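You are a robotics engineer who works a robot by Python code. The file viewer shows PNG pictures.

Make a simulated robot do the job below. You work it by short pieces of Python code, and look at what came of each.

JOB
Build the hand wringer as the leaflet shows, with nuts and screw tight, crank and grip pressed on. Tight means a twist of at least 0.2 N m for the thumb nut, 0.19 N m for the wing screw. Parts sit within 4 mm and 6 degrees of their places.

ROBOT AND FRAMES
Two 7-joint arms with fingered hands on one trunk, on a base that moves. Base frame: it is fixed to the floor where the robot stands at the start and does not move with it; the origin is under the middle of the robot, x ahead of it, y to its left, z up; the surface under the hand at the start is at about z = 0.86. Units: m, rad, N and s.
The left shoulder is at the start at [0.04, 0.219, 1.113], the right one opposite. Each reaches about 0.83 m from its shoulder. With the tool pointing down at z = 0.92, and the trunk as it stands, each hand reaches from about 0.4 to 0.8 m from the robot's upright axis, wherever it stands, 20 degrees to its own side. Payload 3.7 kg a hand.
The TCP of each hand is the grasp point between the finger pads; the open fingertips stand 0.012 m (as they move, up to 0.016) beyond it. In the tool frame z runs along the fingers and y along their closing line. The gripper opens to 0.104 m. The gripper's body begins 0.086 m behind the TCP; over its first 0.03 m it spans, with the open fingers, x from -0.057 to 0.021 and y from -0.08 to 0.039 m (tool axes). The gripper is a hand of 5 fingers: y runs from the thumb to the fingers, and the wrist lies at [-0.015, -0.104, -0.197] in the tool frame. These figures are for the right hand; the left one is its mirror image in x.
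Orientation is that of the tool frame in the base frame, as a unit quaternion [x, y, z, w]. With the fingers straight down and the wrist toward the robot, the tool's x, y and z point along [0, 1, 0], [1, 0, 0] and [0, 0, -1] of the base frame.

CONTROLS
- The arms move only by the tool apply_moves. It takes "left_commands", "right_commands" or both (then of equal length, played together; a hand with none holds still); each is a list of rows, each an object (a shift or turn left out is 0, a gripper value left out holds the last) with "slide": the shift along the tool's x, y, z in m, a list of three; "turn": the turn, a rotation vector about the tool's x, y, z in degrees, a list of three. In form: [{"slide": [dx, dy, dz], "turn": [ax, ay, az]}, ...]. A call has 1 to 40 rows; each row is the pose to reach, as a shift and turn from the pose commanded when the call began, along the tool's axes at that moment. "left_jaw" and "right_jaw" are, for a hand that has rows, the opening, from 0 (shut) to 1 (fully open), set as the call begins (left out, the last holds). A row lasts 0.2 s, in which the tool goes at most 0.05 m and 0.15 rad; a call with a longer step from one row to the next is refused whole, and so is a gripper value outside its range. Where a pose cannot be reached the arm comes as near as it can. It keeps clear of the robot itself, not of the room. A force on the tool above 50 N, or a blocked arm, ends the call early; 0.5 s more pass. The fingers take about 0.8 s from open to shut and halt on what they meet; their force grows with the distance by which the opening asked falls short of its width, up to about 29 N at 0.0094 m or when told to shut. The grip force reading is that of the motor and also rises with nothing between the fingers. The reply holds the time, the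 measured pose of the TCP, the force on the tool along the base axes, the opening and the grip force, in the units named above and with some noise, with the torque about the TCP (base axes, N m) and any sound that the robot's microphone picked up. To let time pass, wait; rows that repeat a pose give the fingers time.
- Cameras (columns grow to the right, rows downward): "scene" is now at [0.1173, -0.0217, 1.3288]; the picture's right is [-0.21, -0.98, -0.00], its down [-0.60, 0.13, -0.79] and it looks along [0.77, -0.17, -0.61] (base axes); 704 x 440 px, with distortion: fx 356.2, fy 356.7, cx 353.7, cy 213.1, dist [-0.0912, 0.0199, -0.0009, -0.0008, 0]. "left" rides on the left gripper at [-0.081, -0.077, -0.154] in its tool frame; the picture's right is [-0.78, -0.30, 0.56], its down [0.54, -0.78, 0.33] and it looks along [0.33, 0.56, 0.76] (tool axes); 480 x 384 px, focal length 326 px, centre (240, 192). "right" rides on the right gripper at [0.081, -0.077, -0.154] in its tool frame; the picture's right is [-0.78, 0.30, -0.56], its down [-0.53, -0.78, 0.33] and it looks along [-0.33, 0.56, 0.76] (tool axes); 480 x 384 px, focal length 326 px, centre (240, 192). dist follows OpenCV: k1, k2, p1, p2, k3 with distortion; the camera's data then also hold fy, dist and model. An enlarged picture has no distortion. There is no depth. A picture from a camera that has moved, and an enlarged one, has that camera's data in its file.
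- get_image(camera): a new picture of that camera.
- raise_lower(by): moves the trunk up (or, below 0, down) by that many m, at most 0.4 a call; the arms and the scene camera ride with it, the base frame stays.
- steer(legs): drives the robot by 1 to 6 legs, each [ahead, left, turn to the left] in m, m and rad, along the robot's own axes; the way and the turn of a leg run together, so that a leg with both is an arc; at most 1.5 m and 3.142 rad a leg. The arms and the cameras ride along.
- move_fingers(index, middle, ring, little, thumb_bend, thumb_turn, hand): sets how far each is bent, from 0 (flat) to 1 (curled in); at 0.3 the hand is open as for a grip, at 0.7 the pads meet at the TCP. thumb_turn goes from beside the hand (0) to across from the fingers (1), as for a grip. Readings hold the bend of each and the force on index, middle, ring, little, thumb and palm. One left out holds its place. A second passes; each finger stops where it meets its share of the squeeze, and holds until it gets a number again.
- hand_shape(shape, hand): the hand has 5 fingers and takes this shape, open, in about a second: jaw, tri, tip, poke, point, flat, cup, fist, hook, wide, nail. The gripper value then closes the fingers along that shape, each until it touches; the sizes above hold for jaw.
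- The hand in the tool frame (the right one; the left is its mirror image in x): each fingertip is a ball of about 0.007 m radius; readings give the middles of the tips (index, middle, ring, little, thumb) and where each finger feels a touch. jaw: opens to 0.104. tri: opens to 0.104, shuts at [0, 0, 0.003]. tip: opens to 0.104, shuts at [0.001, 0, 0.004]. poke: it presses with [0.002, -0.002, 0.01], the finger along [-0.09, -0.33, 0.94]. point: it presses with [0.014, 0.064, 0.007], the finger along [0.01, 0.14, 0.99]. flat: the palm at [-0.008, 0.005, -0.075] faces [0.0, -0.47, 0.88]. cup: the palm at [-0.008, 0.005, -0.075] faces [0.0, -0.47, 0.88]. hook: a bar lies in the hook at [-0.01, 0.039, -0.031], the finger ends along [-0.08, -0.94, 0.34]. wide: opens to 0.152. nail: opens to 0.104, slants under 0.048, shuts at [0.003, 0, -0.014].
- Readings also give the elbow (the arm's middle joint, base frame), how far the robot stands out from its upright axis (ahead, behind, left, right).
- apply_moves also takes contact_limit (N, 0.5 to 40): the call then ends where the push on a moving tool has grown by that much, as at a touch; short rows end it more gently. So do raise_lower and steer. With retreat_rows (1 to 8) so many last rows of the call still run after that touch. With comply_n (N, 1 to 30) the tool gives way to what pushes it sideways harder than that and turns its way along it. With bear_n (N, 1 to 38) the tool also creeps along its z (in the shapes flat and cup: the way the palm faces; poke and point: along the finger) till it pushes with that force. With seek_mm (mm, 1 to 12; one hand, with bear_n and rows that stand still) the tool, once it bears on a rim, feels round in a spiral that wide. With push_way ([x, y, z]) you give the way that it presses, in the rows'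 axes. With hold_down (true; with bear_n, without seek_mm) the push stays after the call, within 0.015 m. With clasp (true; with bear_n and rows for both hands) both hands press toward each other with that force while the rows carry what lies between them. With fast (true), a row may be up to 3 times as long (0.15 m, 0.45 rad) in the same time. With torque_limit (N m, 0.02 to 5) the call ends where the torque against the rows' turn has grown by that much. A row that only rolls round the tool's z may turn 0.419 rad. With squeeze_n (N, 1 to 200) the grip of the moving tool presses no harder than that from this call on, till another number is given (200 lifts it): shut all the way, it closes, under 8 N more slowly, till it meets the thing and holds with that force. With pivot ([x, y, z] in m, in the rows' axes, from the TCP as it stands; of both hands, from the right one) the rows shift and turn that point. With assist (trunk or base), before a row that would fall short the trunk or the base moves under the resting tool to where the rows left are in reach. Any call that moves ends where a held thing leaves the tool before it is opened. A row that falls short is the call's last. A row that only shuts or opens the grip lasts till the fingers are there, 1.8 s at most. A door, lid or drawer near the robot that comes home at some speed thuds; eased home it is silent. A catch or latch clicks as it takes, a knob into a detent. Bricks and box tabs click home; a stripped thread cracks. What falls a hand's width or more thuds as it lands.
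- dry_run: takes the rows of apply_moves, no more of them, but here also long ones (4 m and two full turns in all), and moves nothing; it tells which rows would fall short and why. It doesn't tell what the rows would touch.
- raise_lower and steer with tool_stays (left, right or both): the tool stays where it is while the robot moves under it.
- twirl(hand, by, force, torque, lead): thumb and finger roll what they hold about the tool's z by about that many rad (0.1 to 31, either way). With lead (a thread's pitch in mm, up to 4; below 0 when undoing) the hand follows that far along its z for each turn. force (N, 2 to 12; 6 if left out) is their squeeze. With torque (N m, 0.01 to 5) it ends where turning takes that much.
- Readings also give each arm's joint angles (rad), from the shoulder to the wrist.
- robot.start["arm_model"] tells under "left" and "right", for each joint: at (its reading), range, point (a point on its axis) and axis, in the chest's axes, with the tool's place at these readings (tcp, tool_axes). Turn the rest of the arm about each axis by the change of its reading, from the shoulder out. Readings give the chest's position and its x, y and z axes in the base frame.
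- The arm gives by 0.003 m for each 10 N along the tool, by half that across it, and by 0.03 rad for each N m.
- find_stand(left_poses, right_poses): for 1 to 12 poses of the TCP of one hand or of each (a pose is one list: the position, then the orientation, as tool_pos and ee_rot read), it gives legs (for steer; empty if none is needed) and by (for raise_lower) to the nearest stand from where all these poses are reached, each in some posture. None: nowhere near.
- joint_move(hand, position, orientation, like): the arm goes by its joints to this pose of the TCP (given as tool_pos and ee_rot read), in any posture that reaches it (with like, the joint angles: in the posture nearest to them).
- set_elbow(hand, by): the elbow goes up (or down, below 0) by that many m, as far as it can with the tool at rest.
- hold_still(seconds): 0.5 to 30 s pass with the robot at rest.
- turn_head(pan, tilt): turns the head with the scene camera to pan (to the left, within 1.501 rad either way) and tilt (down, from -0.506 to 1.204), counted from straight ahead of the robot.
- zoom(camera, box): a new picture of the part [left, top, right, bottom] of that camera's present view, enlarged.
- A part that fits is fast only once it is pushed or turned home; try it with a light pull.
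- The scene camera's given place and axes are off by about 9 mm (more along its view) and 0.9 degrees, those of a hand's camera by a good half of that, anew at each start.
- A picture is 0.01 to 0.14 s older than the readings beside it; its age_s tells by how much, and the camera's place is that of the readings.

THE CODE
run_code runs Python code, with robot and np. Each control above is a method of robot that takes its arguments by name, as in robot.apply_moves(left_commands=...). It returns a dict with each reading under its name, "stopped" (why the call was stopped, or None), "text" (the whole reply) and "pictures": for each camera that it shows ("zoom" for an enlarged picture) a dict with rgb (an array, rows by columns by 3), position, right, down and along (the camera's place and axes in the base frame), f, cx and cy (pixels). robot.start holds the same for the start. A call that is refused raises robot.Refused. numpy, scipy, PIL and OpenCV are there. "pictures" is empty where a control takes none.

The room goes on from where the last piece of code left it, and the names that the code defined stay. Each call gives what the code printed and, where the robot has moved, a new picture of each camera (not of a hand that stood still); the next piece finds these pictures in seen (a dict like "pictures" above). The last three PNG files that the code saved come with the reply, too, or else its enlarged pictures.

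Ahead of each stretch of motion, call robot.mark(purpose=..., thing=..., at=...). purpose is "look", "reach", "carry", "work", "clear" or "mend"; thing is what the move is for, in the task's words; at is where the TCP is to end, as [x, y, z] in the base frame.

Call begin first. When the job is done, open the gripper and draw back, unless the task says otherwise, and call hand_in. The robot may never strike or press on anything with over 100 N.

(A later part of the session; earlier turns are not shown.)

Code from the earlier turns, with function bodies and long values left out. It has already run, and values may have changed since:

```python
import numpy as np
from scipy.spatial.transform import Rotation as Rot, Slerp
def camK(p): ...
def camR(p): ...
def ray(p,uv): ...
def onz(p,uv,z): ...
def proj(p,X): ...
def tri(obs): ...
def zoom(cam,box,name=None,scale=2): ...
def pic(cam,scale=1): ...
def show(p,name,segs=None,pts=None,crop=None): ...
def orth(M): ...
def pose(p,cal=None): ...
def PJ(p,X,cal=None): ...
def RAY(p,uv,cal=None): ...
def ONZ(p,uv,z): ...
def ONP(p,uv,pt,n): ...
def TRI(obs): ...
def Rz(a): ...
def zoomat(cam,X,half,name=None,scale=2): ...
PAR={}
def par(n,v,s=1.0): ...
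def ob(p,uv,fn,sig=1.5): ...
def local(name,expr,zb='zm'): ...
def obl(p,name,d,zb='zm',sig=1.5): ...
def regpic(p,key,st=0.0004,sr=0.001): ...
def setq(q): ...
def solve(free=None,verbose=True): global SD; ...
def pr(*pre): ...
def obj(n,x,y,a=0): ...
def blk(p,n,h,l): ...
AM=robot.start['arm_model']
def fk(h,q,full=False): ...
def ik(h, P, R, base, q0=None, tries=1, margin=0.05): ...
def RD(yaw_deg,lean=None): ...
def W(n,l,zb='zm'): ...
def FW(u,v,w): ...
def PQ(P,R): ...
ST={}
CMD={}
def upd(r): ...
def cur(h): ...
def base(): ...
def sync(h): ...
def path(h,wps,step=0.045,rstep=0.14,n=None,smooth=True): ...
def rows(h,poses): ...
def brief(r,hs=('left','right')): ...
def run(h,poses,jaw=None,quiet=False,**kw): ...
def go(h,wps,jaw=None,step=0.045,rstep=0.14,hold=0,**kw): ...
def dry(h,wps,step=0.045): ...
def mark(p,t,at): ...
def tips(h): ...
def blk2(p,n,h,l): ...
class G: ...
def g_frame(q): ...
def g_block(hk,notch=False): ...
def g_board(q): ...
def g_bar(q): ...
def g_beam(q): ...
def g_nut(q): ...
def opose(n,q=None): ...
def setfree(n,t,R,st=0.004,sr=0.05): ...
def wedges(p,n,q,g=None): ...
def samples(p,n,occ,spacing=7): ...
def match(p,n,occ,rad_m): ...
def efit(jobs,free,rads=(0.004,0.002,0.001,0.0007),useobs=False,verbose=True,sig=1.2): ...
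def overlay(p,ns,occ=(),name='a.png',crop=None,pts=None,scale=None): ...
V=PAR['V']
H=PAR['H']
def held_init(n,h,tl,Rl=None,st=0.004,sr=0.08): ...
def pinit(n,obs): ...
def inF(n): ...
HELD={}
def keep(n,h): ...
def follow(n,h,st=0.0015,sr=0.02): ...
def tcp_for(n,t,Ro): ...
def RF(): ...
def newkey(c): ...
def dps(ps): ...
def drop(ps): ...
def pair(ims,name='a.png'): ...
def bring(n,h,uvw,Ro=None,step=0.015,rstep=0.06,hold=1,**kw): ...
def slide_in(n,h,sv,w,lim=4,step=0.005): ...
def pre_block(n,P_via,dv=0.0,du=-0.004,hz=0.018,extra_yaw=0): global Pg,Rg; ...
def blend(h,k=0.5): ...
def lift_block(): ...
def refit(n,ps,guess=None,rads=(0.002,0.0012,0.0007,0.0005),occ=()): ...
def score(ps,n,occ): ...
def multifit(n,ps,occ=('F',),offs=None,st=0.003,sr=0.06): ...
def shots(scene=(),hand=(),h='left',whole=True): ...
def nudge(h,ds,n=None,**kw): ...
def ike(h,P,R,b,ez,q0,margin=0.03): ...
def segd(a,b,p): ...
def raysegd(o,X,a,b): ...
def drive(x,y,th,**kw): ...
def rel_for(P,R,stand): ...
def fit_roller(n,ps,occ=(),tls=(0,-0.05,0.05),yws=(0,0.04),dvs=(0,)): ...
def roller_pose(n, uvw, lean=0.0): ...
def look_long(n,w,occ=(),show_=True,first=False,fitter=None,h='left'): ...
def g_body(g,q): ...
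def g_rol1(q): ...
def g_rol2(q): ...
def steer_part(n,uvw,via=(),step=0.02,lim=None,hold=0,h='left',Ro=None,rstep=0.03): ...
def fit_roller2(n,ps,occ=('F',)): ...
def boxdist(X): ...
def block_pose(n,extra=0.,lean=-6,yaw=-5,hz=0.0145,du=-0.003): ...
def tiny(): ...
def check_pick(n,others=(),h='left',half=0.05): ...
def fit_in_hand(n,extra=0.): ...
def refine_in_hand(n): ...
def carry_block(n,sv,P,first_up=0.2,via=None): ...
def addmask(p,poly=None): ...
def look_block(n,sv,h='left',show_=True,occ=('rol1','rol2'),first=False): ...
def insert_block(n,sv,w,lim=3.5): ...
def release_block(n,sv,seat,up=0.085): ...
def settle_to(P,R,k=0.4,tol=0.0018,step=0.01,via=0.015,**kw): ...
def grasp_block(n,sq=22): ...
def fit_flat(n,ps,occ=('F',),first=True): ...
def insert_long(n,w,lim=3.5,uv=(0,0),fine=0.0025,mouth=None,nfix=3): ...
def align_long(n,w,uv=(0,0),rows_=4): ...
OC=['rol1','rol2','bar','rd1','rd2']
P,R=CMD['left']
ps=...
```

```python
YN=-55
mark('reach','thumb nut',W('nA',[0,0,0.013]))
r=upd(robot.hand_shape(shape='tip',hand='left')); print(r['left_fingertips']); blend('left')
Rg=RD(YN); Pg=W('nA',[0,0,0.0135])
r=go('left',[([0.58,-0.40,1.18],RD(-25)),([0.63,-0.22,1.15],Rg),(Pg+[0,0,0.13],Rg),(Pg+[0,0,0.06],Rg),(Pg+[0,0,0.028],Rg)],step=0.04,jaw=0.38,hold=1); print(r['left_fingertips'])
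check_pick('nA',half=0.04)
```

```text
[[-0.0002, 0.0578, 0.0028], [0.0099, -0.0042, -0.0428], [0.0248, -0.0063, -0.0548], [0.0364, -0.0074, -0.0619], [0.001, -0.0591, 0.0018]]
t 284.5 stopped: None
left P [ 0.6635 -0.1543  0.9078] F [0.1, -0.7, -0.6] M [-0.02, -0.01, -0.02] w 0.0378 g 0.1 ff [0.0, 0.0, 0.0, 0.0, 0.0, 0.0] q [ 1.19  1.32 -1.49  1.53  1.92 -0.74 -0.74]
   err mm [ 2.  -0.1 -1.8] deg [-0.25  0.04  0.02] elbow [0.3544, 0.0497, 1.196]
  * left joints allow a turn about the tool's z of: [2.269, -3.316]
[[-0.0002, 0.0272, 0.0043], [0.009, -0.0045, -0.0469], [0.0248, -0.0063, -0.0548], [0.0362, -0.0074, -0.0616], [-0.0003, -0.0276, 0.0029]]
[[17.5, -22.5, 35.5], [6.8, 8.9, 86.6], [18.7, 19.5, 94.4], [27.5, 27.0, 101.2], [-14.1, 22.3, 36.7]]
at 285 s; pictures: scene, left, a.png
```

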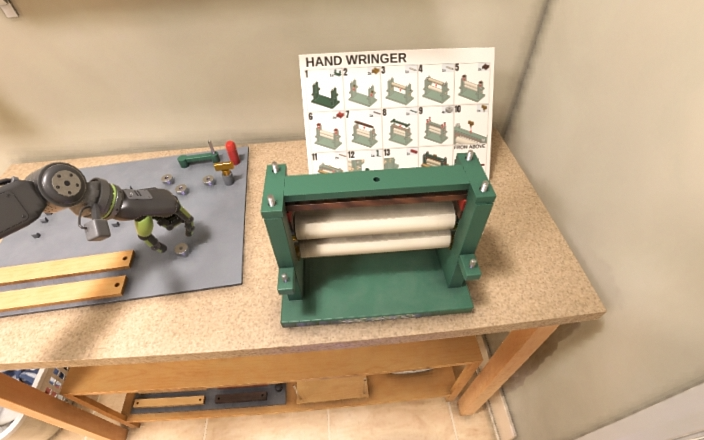

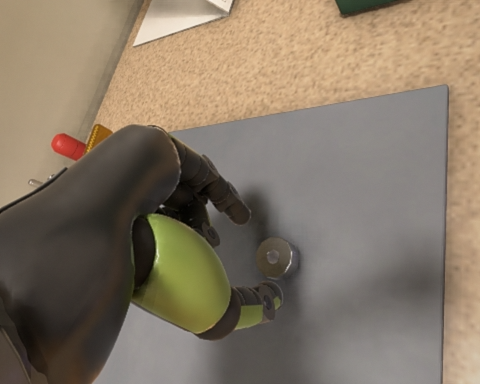

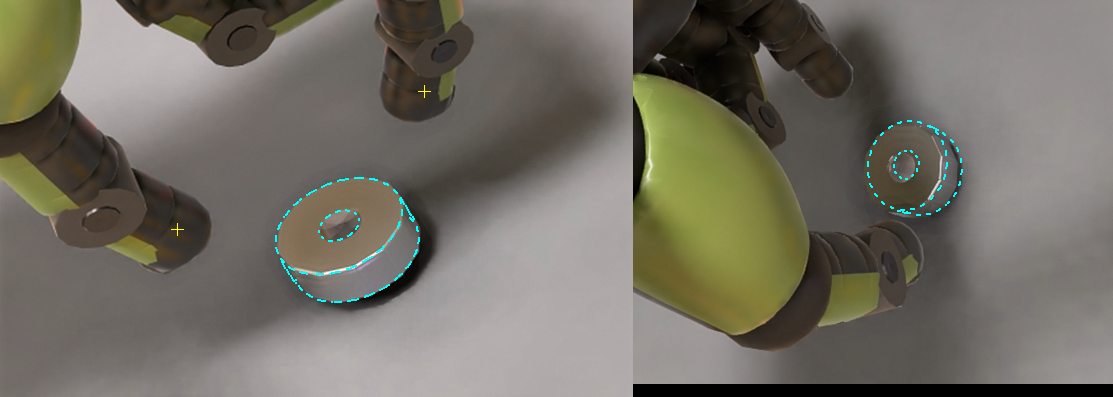

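```python
def grasp_nut(n,sq=8):
    settle_to(Pg,Rg,k=0.6,tol=0.0012)
    r=run('left',[CMD['left']],jaw=0.0,squeeze_n=sq); print(r['left_fingertips'])
    setfree(n,W(n,[0,0,0]),np.eye(3)); keep(n,'left'); print(HELD[n][0])
    blend('left',0.5); P=CMD['left'][0].copy()
    r=go('left',[(P+[0,0,0.008],None),(P+[0,0,0.024],None)],step=0.008,quiet=True); print(r['stopped'],r['left_finger forces'],r['left_width'])
    return P,r['stopped'] is None and r['left_finger forces'][4]>1
def fit_nut(n,ps,occ=(),offs=((0,0,0),)):
    t0,R0_=opose(n); best=None
    for o in offs:
        setfree(n,t0+np.array(o)/1000,R0_,0.002,[0.08,0.08,0.001])
        efit([(p,[n],list(occ)) for p in ps],[n+'_d*'],rads=(0.0025,0.0015,0.001,0.0006,0.0005),verbose=False); s=score(ps,n,occ)
        if best is None or s>best[0]: best=(s,opose(n))
    t,R=best[1]; R=Rot.align_vectors([R[:,2]],[[0,0,1]])[0].as_matrix()@RF(); setfree(n,t,R); keep(n,'left'); print('score %.2f'%best[0],'in hand',HELD[n][0],'tilt',np.round(inF(n)[1],1))
OF5=[(0,0,0),(2,0,0),(-2,0,0),(0,2,0),(0,-2,0)]
def nut_in_hand(n):
    follow(n,'left'); ps=shots([(opose(n)[0]+[0,0,0.008],0.03)],[[195,190,325,294]])
    fit_nut(n,ps,offs=OF5); pair([overlay(ps[0],[n],pts=tips('left'),name=None,scale=0.8),overlay(ps[1],[n],name=None,scale=0.92)]); drop(ps)
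P,ok=grasp_nut('nA'); nut_in_hand('nA')
```

```text
err [-1.2  1.6  0.7] [0.0, 0.0, 0.0, 0.0, 0.1, 0.0] [-0.2, -0.3, 0.0]
t 287.0 stopped: None
left P [ 0.6602 -0.1524  0.8823] F [-0.9, -0.6, 0.0] M [0.03, -0.01, 0.03] w 0.0222 g 8.1 ff [6.9, 0.1, 0.0, 0.0, 6.9, 0.0] q [ 1.14  1.3  -1.5   1.5   1.93 -0.68 -0.77]
   err mm [-1.3  1.8  0.7] deg [ 0.14 -0.07  0.17] elbow [0.36, 0.0409, 1.1817]
  * left_mean force: [0.15, -0.03, 0.12]
  * left_touch: [[-0.0012, 0.0125, 0.0043], -, -, -, [0.0009, -0.0134, 0.0032]]
  * right_mean force: [0.09, 0.16, -0.01]
  * left joints allow a turn about the tool's z of: [2.269, -0.175]
[[-0.0012, 0.0171, 0.0039], [0.0085, -0.0036, -0.0515], [0.0247, -0.0071, -0.0599], [0.0357, -0.0068, -0.0662], [-0.0001, -0.0197, 0.0027]]
[-0.      0.0022  0.0142]
None [7.2, 0.0, 0.0, 0.0, 7.1, 0.0] 0.0221
score 0.37 in hand [-0.001  -0.0011  0.014 ] tilt [-0.3  1.6 -0. ]
at 288 s; pictures: scene, left, a.png
```

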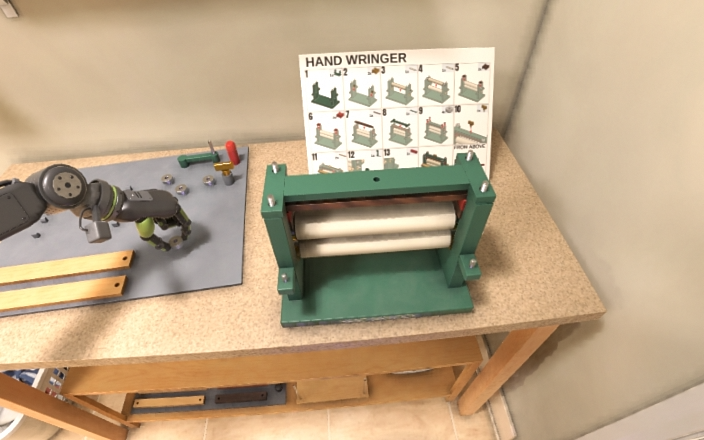

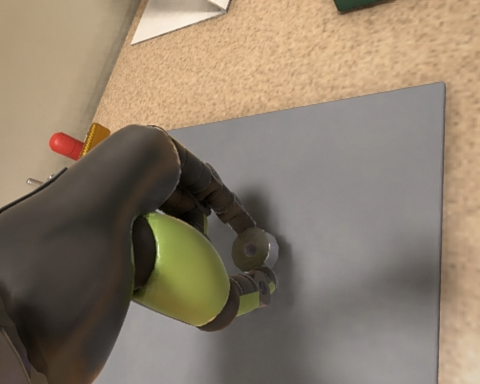

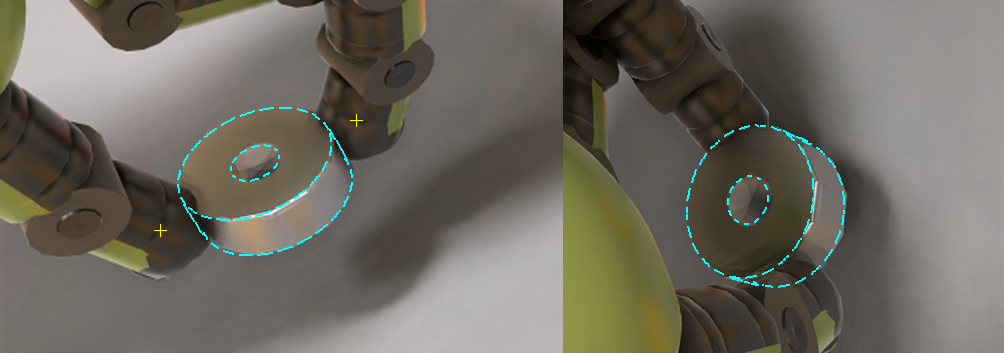

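```python
ps_=pic('scene',2); show(ps_,'a.png'); pl_=pic('left',2); show(pl_,'b.png')
print(cur('left'),CMD['left']); print({k:v for k,v in ST.items() if k not in('pictures','text')})
import dis
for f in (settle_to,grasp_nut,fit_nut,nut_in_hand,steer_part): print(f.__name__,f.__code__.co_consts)
```

```text
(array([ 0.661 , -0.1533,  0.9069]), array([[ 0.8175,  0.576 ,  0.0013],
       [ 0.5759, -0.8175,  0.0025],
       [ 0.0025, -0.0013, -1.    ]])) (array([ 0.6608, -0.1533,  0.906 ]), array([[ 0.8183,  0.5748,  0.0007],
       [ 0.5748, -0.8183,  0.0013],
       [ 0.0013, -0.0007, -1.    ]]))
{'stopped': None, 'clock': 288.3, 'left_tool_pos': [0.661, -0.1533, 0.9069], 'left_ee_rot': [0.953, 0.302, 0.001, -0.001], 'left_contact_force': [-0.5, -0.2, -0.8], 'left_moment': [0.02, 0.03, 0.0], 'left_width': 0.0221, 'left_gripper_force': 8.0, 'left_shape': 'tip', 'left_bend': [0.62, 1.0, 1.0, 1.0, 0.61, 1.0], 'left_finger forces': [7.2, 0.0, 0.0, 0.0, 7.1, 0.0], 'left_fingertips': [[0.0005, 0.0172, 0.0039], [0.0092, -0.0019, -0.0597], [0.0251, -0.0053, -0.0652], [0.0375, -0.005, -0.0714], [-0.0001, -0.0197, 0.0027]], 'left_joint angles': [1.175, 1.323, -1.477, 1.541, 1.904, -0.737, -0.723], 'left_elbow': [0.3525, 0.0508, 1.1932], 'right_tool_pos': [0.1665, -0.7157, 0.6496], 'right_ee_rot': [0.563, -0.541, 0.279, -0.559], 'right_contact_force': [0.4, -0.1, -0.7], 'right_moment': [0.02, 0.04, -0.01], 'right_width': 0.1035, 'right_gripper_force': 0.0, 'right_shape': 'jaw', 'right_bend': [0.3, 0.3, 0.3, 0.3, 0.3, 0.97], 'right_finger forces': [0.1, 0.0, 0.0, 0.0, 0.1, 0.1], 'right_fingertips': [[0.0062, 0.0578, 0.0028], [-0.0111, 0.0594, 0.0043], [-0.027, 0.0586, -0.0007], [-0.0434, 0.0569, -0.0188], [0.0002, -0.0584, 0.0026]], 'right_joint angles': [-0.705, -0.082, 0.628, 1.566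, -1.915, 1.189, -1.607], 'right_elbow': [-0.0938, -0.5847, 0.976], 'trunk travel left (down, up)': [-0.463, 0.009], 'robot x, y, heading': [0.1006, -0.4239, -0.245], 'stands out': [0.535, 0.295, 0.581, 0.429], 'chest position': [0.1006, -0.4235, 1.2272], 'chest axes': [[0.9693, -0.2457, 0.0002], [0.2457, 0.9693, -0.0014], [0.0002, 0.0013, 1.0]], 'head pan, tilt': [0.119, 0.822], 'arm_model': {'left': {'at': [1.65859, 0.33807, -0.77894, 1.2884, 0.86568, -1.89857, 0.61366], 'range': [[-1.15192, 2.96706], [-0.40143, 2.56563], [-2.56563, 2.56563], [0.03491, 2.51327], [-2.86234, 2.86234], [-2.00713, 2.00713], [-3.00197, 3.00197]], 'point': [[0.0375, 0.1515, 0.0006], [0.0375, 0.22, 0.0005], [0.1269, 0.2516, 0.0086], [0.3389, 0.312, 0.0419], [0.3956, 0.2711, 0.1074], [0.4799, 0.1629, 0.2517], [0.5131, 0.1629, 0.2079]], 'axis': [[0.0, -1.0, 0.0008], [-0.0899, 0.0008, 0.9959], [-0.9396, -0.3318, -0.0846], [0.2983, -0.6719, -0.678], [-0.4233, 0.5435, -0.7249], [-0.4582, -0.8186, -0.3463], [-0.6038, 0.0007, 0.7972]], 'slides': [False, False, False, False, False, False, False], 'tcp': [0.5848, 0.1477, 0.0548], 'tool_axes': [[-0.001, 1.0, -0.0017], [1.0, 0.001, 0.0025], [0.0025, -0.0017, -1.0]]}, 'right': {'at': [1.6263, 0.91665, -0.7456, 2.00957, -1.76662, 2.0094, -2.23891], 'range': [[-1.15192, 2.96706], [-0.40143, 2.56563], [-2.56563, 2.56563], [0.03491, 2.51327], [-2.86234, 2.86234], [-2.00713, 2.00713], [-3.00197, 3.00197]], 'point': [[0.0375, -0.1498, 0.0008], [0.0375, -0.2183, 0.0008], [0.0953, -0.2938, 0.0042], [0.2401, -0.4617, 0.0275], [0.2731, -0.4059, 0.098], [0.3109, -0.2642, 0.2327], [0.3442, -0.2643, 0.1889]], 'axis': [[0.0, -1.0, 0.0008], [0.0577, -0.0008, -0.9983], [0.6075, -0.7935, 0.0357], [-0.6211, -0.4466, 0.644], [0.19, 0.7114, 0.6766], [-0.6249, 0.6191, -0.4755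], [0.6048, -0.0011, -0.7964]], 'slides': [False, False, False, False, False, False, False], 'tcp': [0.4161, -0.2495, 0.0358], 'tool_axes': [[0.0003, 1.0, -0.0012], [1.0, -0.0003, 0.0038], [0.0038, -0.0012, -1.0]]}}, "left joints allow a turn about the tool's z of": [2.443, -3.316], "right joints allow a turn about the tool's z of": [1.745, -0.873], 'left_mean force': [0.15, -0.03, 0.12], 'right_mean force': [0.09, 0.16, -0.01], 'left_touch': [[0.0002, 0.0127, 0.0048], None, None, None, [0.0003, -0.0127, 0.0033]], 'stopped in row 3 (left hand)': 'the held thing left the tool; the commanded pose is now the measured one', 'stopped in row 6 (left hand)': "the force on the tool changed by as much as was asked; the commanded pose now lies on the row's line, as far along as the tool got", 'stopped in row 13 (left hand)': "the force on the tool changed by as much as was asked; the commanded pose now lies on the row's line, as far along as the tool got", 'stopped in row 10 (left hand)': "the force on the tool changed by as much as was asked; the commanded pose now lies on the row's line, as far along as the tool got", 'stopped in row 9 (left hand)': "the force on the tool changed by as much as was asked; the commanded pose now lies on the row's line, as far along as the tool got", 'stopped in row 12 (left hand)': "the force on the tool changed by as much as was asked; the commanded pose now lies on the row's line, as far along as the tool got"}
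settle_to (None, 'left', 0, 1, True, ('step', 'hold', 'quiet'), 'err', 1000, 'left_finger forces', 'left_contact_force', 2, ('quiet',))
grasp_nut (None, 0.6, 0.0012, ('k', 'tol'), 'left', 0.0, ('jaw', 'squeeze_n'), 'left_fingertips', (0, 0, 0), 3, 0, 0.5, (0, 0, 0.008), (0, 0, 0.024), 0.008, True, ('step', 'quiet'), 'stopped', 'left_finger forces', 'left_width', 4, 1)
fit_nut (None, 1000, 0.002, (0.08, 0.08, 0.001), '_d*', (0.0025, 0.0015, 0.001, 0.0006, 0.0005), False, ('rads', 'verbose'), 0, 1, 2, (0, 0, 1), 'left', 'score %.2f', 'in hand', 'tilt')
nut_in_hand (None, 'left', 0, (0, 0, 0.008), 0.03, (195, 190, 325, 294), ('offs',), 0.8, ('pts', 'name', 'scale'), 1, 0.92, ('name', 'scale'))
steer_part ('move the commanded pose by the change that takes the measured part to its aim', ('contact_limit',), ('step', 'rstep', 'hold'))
at 288 s; pictures: a.png, b.png
```

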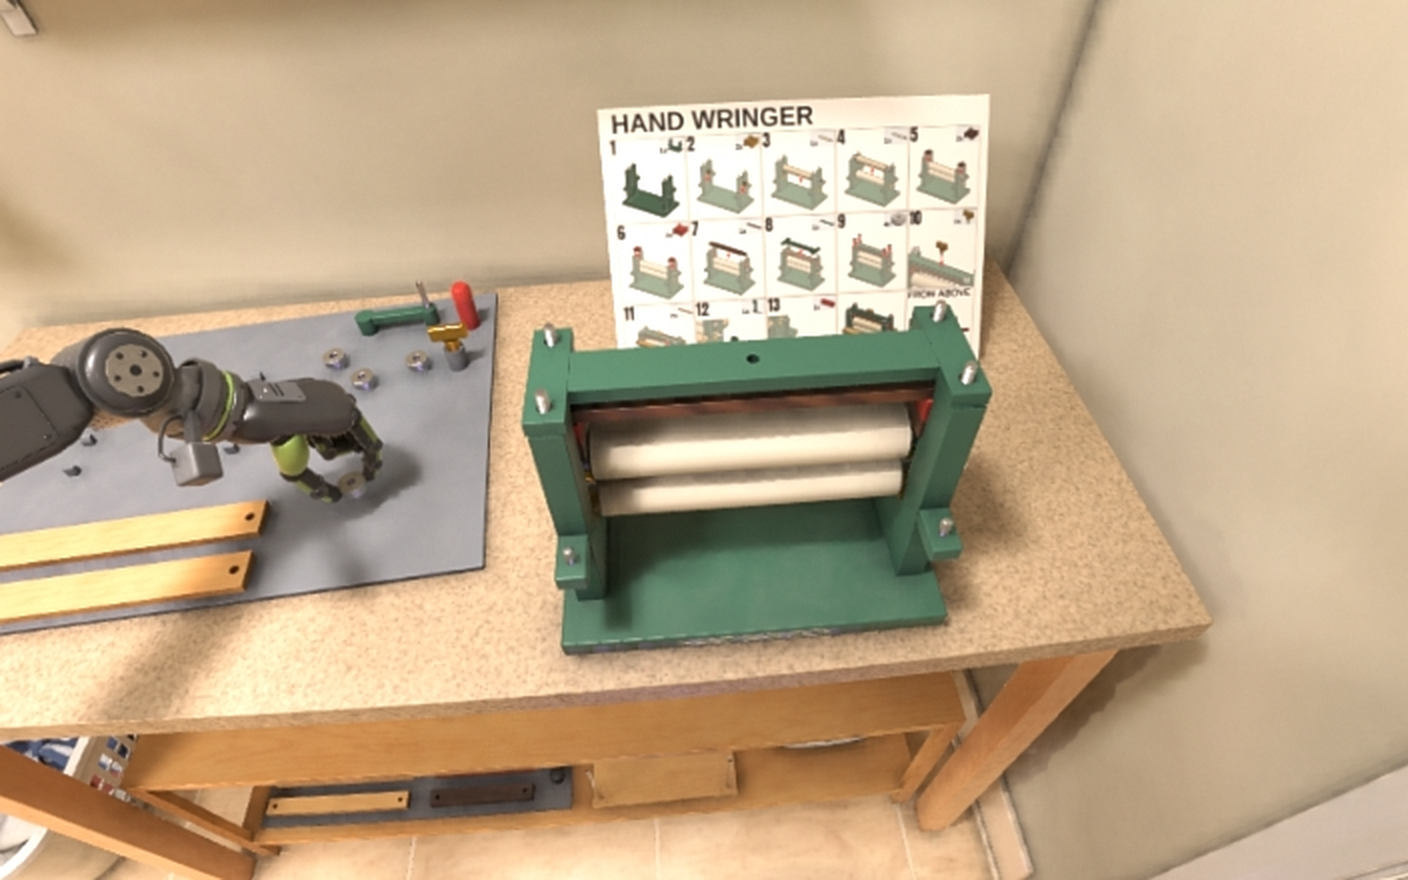

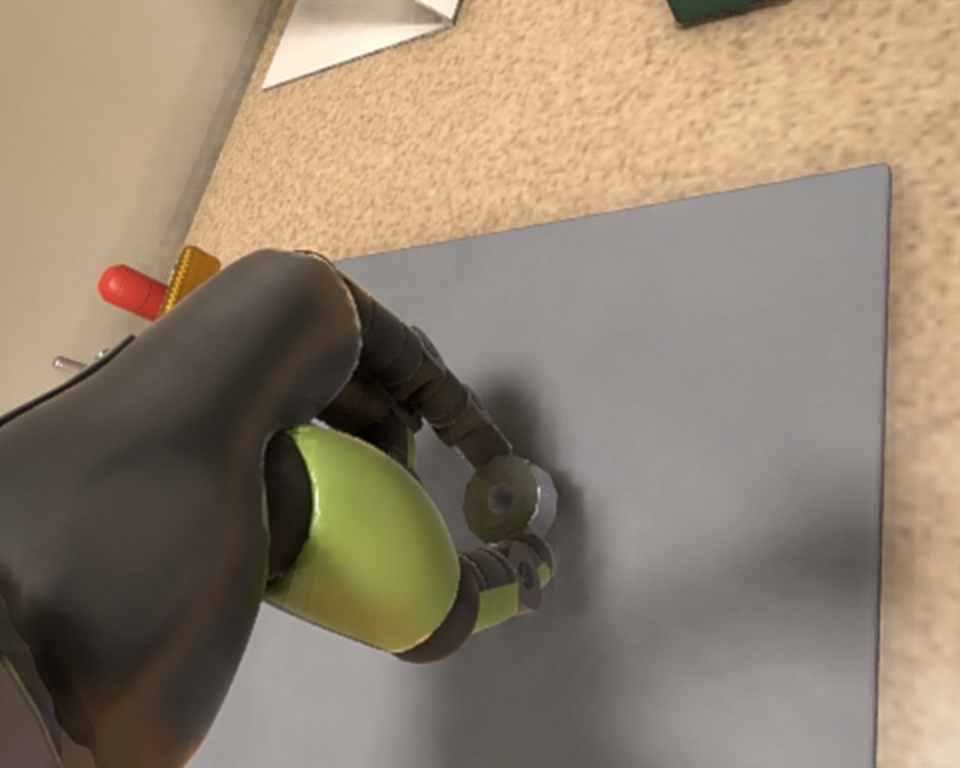

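```python
V=PAR['V'];H=PAR['H'];su=PAR['su']; WS=H+PAR['sl']; WB=0.2306+PAR['mh']
STUD={'RB':(su,-V),'RF':(-su,-V),'LB':(su,V),'LF':(-su,V),'C':(0,0)}
print(WS,WB,{k:FW(*v,WS) for k,v in STUD.items()})
q0=np.array(ST['left_joint angles']); b=(0.1006,-0.4239,-0.245,1.2272)
for y in (-40,-55,-70):
    q,e,el=ik('left',FW(su,-V,WS+0.022),RD(y),b,q0); print(y,np.round(q,2),round(e,4),el)
Pt=FW(su,-V,WS+0.022)
dry('left',[(np.array([0.645,-0.21,1.10]),None),(np.array([0.615,-0.33,1.175]),None),(Pt+[0,0.04,0.025],None),(Pt,RD(-55))])
rg=np.array(AM['left']['range'])
def marg(q): return min((q-rg[:,0]).min(),(rg[:,1]-q).min())
picks=[W(n,[0,0,0.0135]) for n in('nB','nC','nD')]+[np.array([0.865,-0.235,0.92])]
for st in [(0.10,-0.424,-0.245),(0.16,-0.38,-0.2),(0.18,-0.36,-0.25),(0.2,-0.36,-0.25),(0.2,-0.33,-0.35),(0.18,-0.40,-0.1),(0.2,-0.4,-0.2)]:
  for cz in (1.227,):
    s=''
    for P_ in picks:
        q,e,el=ik('left',P_,RD(-20),(*st,cz),q0); s+=' [%.3f q4 %.2f m %.2f]'%(e,q[3],marg(q))
    s+=' |'
    for k in('RF','LB','LF','C'):
        q,e,el=ik('left',FW(*STUD[k],WS+0.02),RD(-55),(*st,cz),q0); s+=' [%.3f q2 %.2f q4 %.2f m %.2f]'%(e,q[1],q[3],marg(q))
    print(st,s)
```

```text
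0.25610904876073937 0.24232806413520003 {'RB': array([ 0.5729, -0.6628,  1.1205]), 'RF': array([ 0.5071, -0.6579,  1.1205]), 'LB': array([ 0.5937, -0.3837,  1.1205]), 'LF': array([ 0.5279, -0.3788,  1.1205]), 'C': array([ 0.5504, -0.5208,  1.1205])}
-40 [ 1.72  0.06 -1.4   1.4   1.18 -1.37  0.91] 0.0001 [ 0.4943 -0.2971  1.2788]
-55 [ 1.71  0.1  -1.4   1.38  1.32 -1.24  0.61] 0.0001 [ 0.4979 -0.2832  1.2767]
-70 [ 1.7   0.12 -1.39  1.31  1.49 -1.17  0.25] 0.0 [ 0.4994 -0.2786  1.2725]
every row is in reach
left fingertips at the last pose, as now bent (base frame): [[0.583, -0.677, 1.139], [0.579, -0.657, 1.202], [0.59, -0.645, 1.208], [0.6, -0.638, 1.214], [0.562, -0.648, 1.14]]
(0.1, -0.424, -0.245)  [0.037 q4 0.38 m 0.35] [0.000 q4 0.53 m 0.50] [0.000 q4 0.36 m 0.32] [0.000 q4 0.61 m 0.58] | [0.000 q2 0.11 q4 1.62 m 0.52] [0.000 q2 0.95 q4 1.93 m 0.58] [0.000 q2 1.03 q4 2.18 m 0.33] [0.000 q2 0.55 q4 1.89 m 0.63]
(0.16, -0.38, -0.2)  [0.000 q4 0.64 m 0.60] [0.000 q4 1.10 m 0.97] [0.000 q4 1.01 m 0.96] [0.000 q4 1.09 m 0.98] | [0.000 q2 -0.11 q4 1.56 m 0.29] [0.000 q2 0.80 q4 2.07 m 0.44] [0.000 q2 0.82 q4 2.30 m 0.22] [0.000 q2 0.35 q4 1.92 m 0.59]
(0.18, -0.36, -0.25)  [0.000 q4 0.96 m 0.92] [0.000 q4 1.30 m 0.95] [0.000 q4 1.22 m 0.95] [0.000 q4 1.28 m 0.98] | [0.000 q2 -0.13 q4 1.56 m 0.27] [0.000 q2 0.80 q4 2.15 m 0.36] [0.000 q2 0.79 q4 2.36 m 0.15] [0.000 q2 0.32 q4 1.96 m 0.55]
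(0.2, -0.36, -0.25)  [0.000 q4 1.10 m 0.98] [0.000 q4 1.41 m 0.96] [0.000 q4 1.33 m 0.95] [0.000 q4 1.39 m 0.98] | [0.000 q2 -0.16 q4 1.60 m 0.24] [0.000 q2 0.80 q4 2.22 m 0.30] [0.000 q2 0.77 q4 2.42 m 0.09] [0.000 q2 0.30 q4 2.01 m 0.50]
(0.2, -0.33, -0.35)  [0.000 q4 1.25 m 0.96] [0.000 q4 1.52 m 0.97] [0.000 q4 1.44 m 0.97] [0.000 q4 1.48 m 1.00] | [0.000 q2 -0.14 q4 1.54 m 0.26] [0.000 q2 0.81 q4 2.24 m 0.27] [0.000 q2 0.76 q4 2.43 m 0.08] [0.000 q2 0.31 q4 1.99 m 0.52]
(0.18, -0.4, -0.1)  [0.000 q4 0.58 m 0.54] [0.000 q4 1.07 m 0.98] [0.000 q4 0.99 m 0.95] [0.000 q4 1.08 m 0.98] | [0.000 q2 -0.17 q4 1.61 m 0.24] [0.000 q2 0.74 q4 2.09 m 0.43] [0.000 q2 0.78 q4 2.31 m 0.20] [0.000 q2 0.29 q4 1.96 m 0.56]
(0.2, -0.4, -0.2)  [0.000 q4 0.96 m 0.92] [0.000 q4 1.31 m 0.96] [0.000 q4 1.26 m 0.95] [0.000 q4 1.34 m 0.98] | [0.000 q2 -0.09 q4 1.73 m 0.31] [0.000 q2 0.88 q4 2.24 m 0.28] [0.000 q2 0.88 q4 2.45 m 0.07] [0.000 q2 0.38 q4 2.09 m 0.42]
at 288 s; pictures: scene
```

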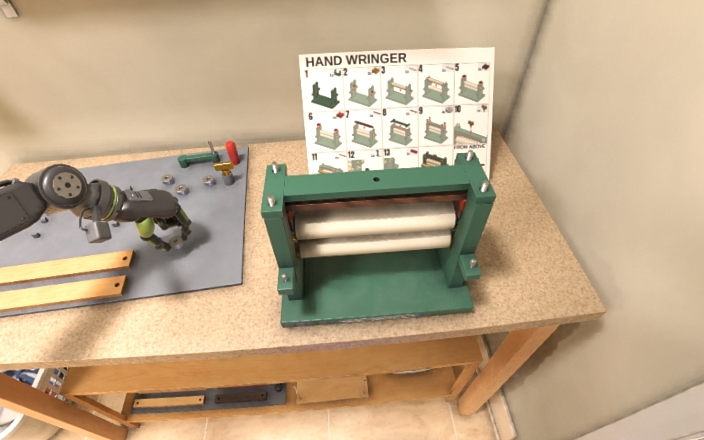

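```python
def nut_aim(k,w):
    # TCP that puts the held nut's bottom centre over stud k at height w
    return FW(*STUD[k],w)
n='nA'; Rn=RD(-55)
Pt=FW(*STUD['RB'],WS+0.008)-Rn@HELD[n][0]
mark('carry','thumb nut',FW(*STUD['RB'],WS+0.010))
r=go('left',[(np.array([0.655,-0.18,1.02]),None),(np.array([0.64,-0.24,1.14]),None),(np.array([0.612,-0.35,1.178]),None),(Pt+[0.003,0.05,0.028],Rn),(Pt+[0,0,0.012],Rn)],step=0.04)
r=go('left',[(Pt,Rn)],step=0.006,hold=1,contact_limit=3)
follow(n,'left')
ps=shots(scene=[(FW(*STUD['RB'],WS),0.045),(FW(0,0,0.2),0.16)],hand=[(170,170,370,330),(0,0,480,384)])
pair([overlay(ps[0],['F','beam',n],OC,name=None,scale=1),overlay(ps[2],['F','beam',n],OC,name=None,scale=1.15)],'a.png')
```

```text
t 293.1 stopped: None
left P [ 0.5747 -0.668   1.1559] F [0.2, -0.1, 0.4] M [0.03, -0.04, 0.01] w 0.0222 g 7.9 ff [7.1, 0.0, 0.0, 0.0, 7.1, 0.0] q [ 1.81  0.1  -1.47  1.35  1.42 -1.2   0.61]
   err mm [ 0.3 -4.9  1.5] deg [ 0.25 -0.04  0.17] elbow [0.4948, -0.2847, 1.3002]
  * left_touch: [[-0.0004, 0.0134, 0.0043], -, -, -, [0.0008, -0.0128, 0.003]]
  * left joints allow a turn about the tool's z of: [1.222, -1.396]
t 294.1 stopped: None
left P [ 0.5742 -0.6653  1.1418] F [0.3, -0.8, -0.4] M [0.01, 0.0, 0.0] w 0.0222 g 7.9 ff [7.1, 0.1, 0.1, 0.0, 7.1, 0.1] q [ 1.78  0.11 -1.48  1.38  1.4  -1.19  0.62]
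   err mm [-0.2 -2.2 -0.6] deg [ 0.25 -0.04  0.17] elbow [0.4953, -0.2831, 1.2937]
  * left_touch: [[0.0, 0.0134, 0.0047], -, -, -, [-0.0004, -0.0133, 0.0026]]
  * left joints allow a turn about the tool's z of: [1.222, -1.571]
at 294 s; pictures: scene, left, a.png
```

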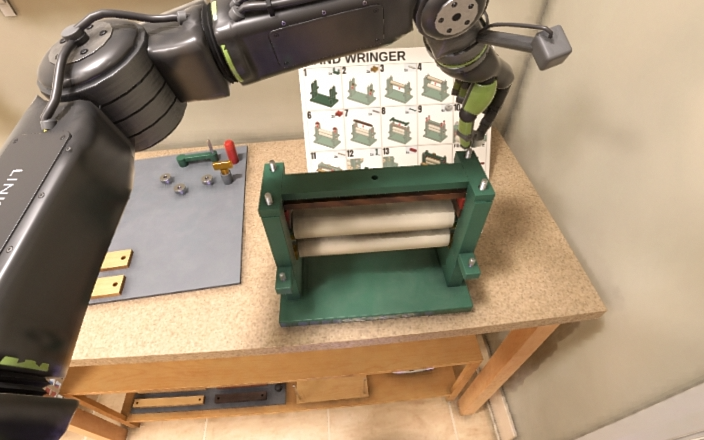

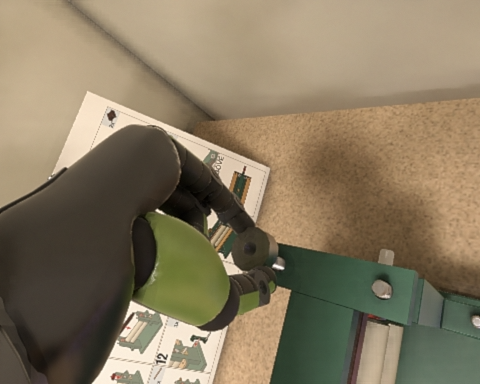

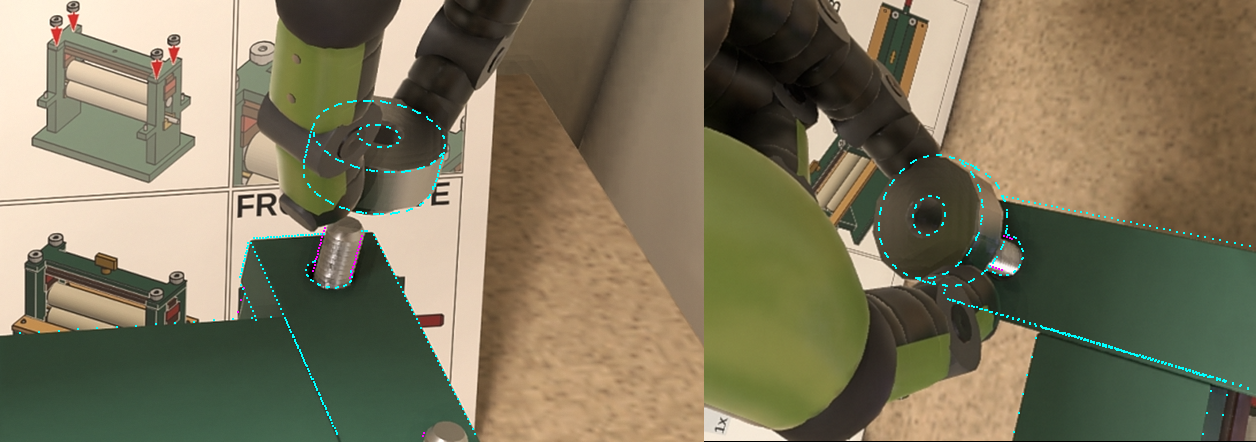

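```python
def look_nut(n,k,ps=None,show_=True,w=None):
    w=w or WS
    if ps is None:
        follow(n,'left')
        ps=shots(scene=[(FW(*STUD[k],w+0.004),0.035),(FW(0,0,0.2),0.16)],hand=[(180,175,350,311),(0,0,480,384)])
    for p in ps:
        if p['cam']=='left':
            try: addmask(p)
            except Exception as e: print('mask',e)
    efit([(p,['F','beam'],OC+[n]) for p in ps],dps(ps),rads=(0.003,0.0015,0.001,0.0007),verbose=False)
    for p in ps: p.pop('mask',None)
    fit_nut(n,[ps[0],ps[2]],['F','beam'],OF5)
    t,rv=inF(n); e=t-np.array([*STUD[k],w]); print('offset to stud top mm',np.round(e*1000,1),'tilt',np.round(np.degrees(opose(n)[1][:2,2]),1))
    if show_: pair([overlay(ps[0],['F','beam',n],OC,name=None,scale=1),overlay(ps[2],['F','beam',n],OC,name=None,scale=1.15)],'a.png')
    drop(ps); return e
e=look_nut('nA','RB',ps)
```

```text
score 0.57 in hand [-0.0006 -0.0007  0.0129] tilt [ 1.1 -0.  -0. ]
offset to stud top mm [ 0.5 -2.2  8.5] tilt [-0.1 -1.1]
at 294 s; pictures: a.png
```

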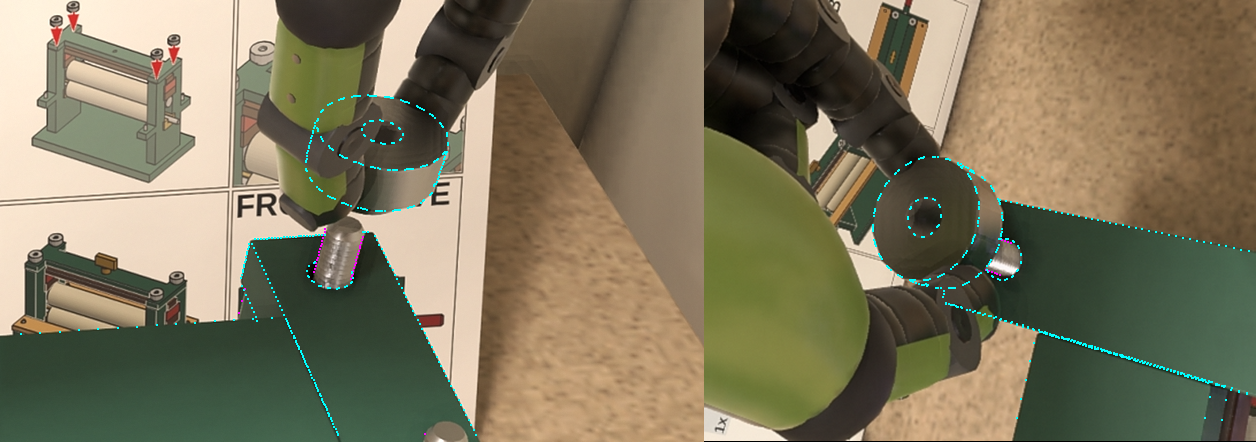

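```python
P0,_=cur('left')
r=nudge('left',[[-0.0002,0.0009,-0.003],[-0.0004,0.0018,-0.006],[-0.0004,0.0018,-0.006]],contact_limit=2.5)
print('moved',np.round(RF().T@(cur('left')[0]-P0)*1000,1))
e=look_nut('nA','RB')
```

```text
t 295.7 stopped: None
left P [ 0.5734 -0.6609  1.1363] F [0.0, -0.2, -0.6] M [-0.03, -0.01, 0.05] w 0.0222 g 8.1 ff [7.0, 0.1, 0.0, 0.1, 7.2, 0.0] q [ 1.78  0.13 -1.48  1.4   1.38 -1.18  0.64]
   err mm [-0.7  0.3 -0.1] deg [ 0.25 -0.04  0.17] elbow [0.4976, -0.2789, 1.2909]
  * left_touch: [[-0.0001, 0.0132, 0.0041], -, -, -, [-0.0001, -0.0123, 0.0027]]
  * left joints allow a turn about the tool's z of: [1.396, -1.571]
moved [-1.1  4.3 -5.5]
score 0.50 in hand [-0.0006  0.0003  0.0135] tilt [ 1.2  0.1 -0. ]
offset to stud top mm [0.1 1.3 2.3] tilt [-0.  -1.2]
at 296 s; pictures: scene, left, a.png
```

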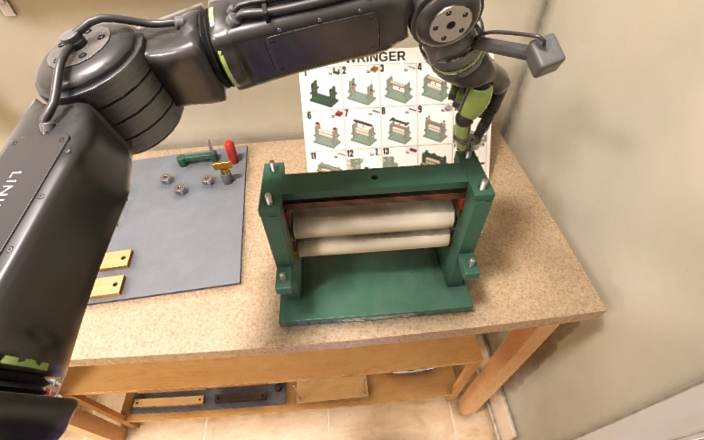

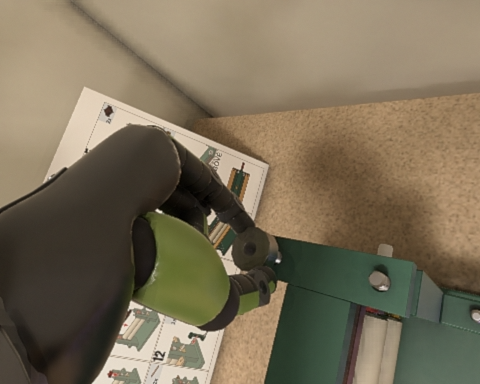

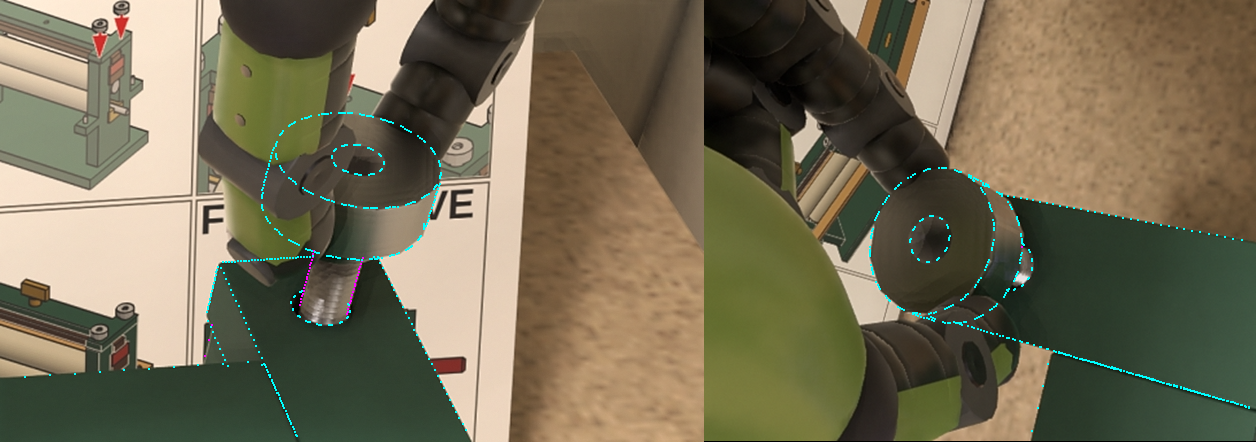

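```python
mark('carry','thumb nut',FW(*STUD['RB'],WS+0.011))
P0,_=cur('left')
r=nudge('left',[[0,-0.0005,-0.001],[0,-0.0008,-0.002],[0,-0.0008,-0.003],[0,-0.0008,-0.004],[0,-0.0008,-0.005],[0,-0.0008,-0.006],[0,-0.0008,-0.007],[0,-0.0008,-0.008]],contact_limit=2.5)
print('moved',np.round(RF().T@(cur('left')[0]-P0)*1000,1))
e=look_nut('nA','RB')
```

```text
t 297.7 stopped: None
left P [ 0.5727 -0.6627  1.1291] F [0.2, -1.0, 0.5] M [0.0, 0.0, 0.0] w 0.0221 g 7.5 ff [8.0, 0.0, 0.1, 0.1, 7.1, 0.0] q [ 1.76  0.13 -1.49  1.42  1.37 -1.17  0.65]
   err mm [-1.3 -0.7  0.7] deg [ 0.25 -0.04  0.17] elbow [0.4998, -0.2778, 1.2871]
  * left_touch: [[0.0002, 0.0129, 0.0048], -, -, -, [0.0006, -0.0138, 0.003]]
  * left joints allow a turn about the tool's z of: [1.396, -1.571]
moved [-0.6 -1.8 -7.2]
score 0.48 in hand [-0.0002 -0.001   0.0132] tilt [0.8 0.3 0. ]
offset to stud top mm [-1.   0.8 -4.6] tilt [ 0.3 -0.8]
at 298 s; pictures: scene, left, a.png
```

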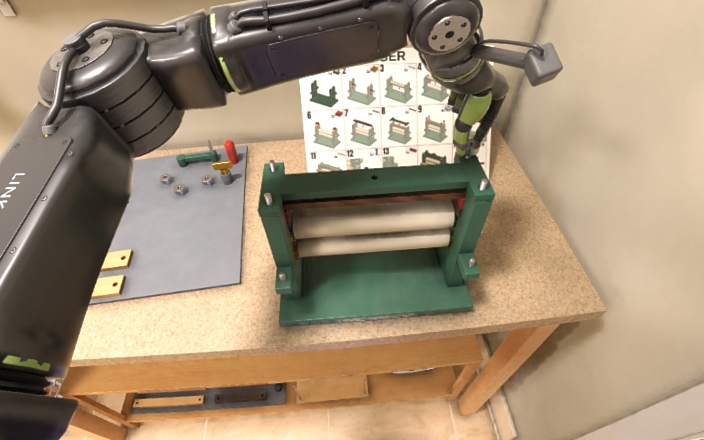

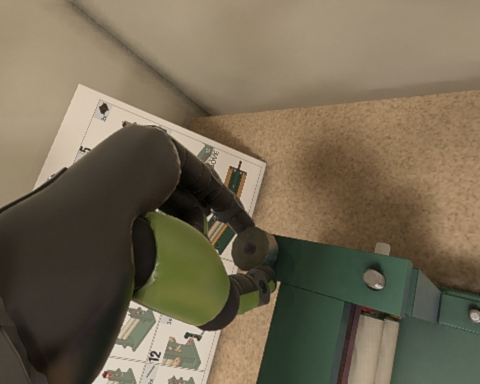

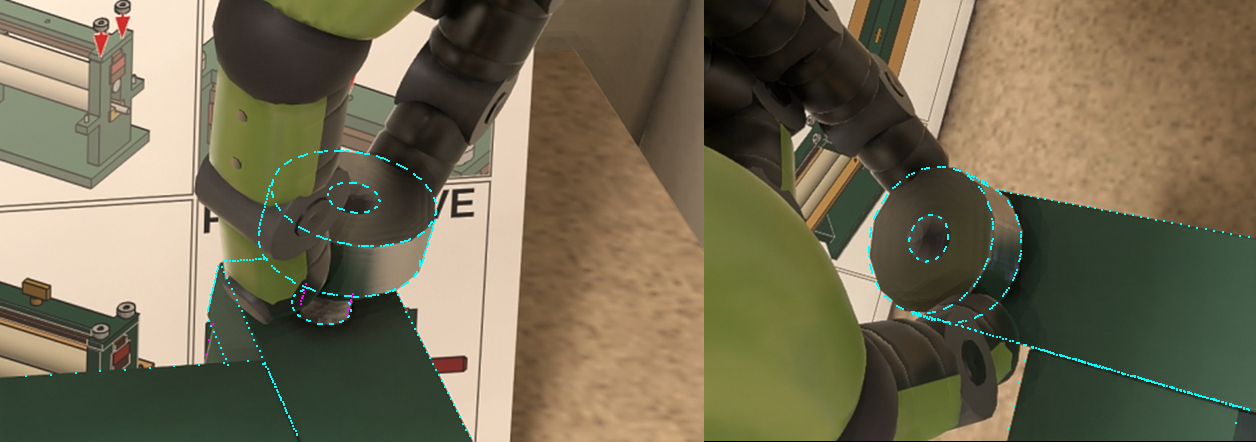

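```python
P0,_=cur('left')
r=nudge('left',[[0.0002,0,-0.001],[0.0004,0,-0.002],[0.0004,0,-0.003],[0.0004,0,-0.004],[0.0004,0,-0.005]],contact_limit=2.0)
print('moved',np.round(RF().T@(cur('left')[0]-P0)*1000,1))
e=look_nut('nA','RB')
```

```text
t 299.3 stopped: stopped in row 5 (left hand): the force on the tool changed by as much as was asked; the commanded pose now lies on the row's line, as far along as the tool got
left P [ 0.5744 -0.663   1.125 ] F [-1.4, 0.7, -1.2] M [-0.02, -0.01, 0.01] w 0.0218 g 8.0 ff [6.9, 0.1, 0.1, 0.0, 7.6, 0.0] q [ 1.75  0.13 -1.49  1.41  1.36 -1.17  0.65]
   err mm [-0.  -0.9  1.6] deg [ 0.25 -0.04  0.17] elbow [0.4991, -0.2789, 1.2812]
  * left_touch: [[0.0002, 0.0129, 0.0038], -, -, -, [-0.0002, -0.0127, 0.0034]]
  * left joints allow a turn about the tool's z of: [1.396, -1.571]
  * stopped in row 5 (left hand): the force on the tool changed by as much as was asked; the commanded pose now lies on the row's line, as far along as the tool got
moved [ 1.7 -0.2 -4.1]
score 0.48 in hand [-0.0017 -0.0018  0.0135] tilt [-0.1  0.3  0. ]
offset to stud top mm [-0.9  0.2 -8.9] tilt [0.3 0.1]
at 299 s; pictures: scene, left, a.png
```

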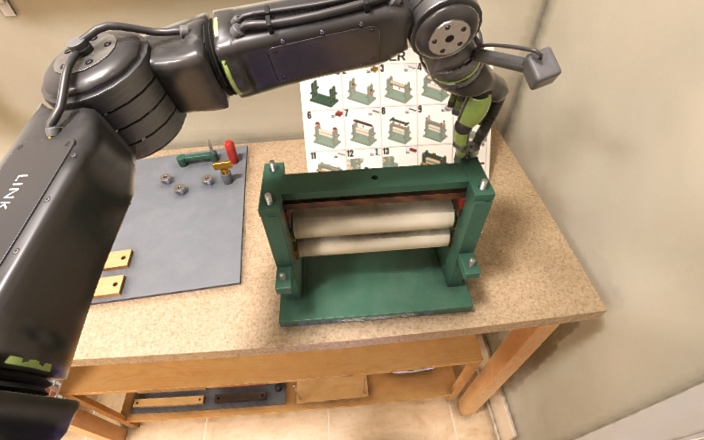

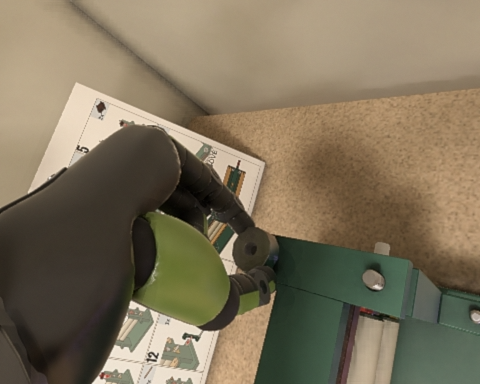

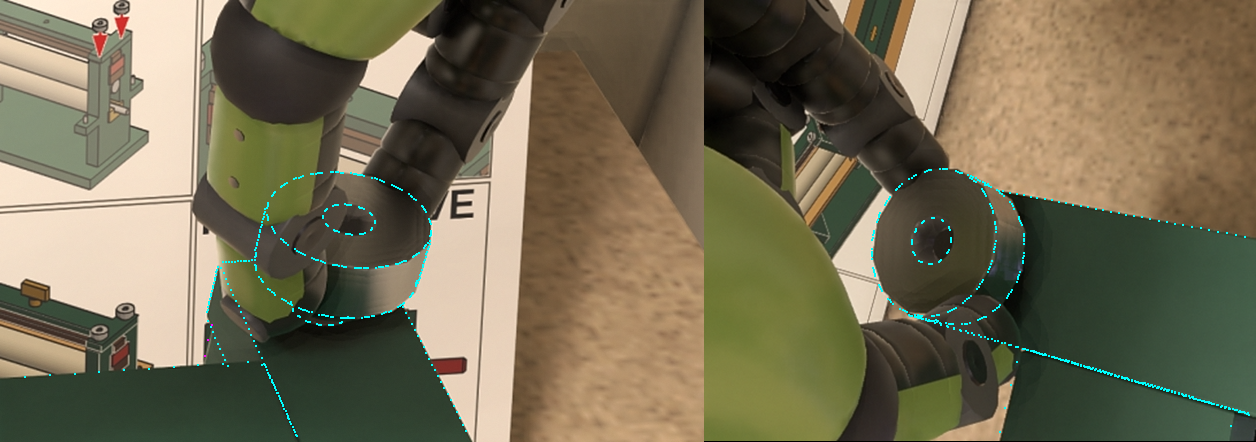

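```python
mark('work','thumb nut',cur('left')[0]-[0,0,0.005])
P0,_=cur('left')
r=run('left',[CMD['left']]*4,bear_n=3)
print('moved',np.round(RF().T@(cur('left')[0]-P0)*1000,1), r.get('left_mean force'))
e=look_nut('nA','RB')
```

```text
t 300.2 stopped: None
left P [ 0.5743 -0.6627  1.1245] F [0.2, -0.9, 3.3] M [0.0, 0.01, 0.01] w 0.0222 g 8.3 ff [7.9, 0.1, 0.1, 0.0, 7.8, 0.0] q [ 1.75  0.13 -1.49  1.42  1.35 -1.17  0.65]
   err mm [-0.1  0.3 -0.5] deg [-0.18 -0.18 -0.  ] elbow [0.5021, -0.2795, 1.2821]
  * left_mean force: [-0.58, -0.77, 1.64]
  * left_touch: [[-0.0001, 0.0129, 0.0039], -, -, -, [0.0003, -0.0127, 0.0025]]
  * right_mean force: [0.07, 0.06, 0.03]
  * left joints allow a turn about the tool's z of: [1.396, -1.571]
moved [-0.1  0.3 -0.5] [-0.58, -0.77, 1.64]
score 0.57 in hand [-0.0016 -0.0012  0.0133] tilt [ 0.1  0.3 -0. ]
offset to stud top mm [-0.5  0.1 -9.2] tilt [ 0.3 -0.1]
at 300 s; pictures: scene, a.png
```

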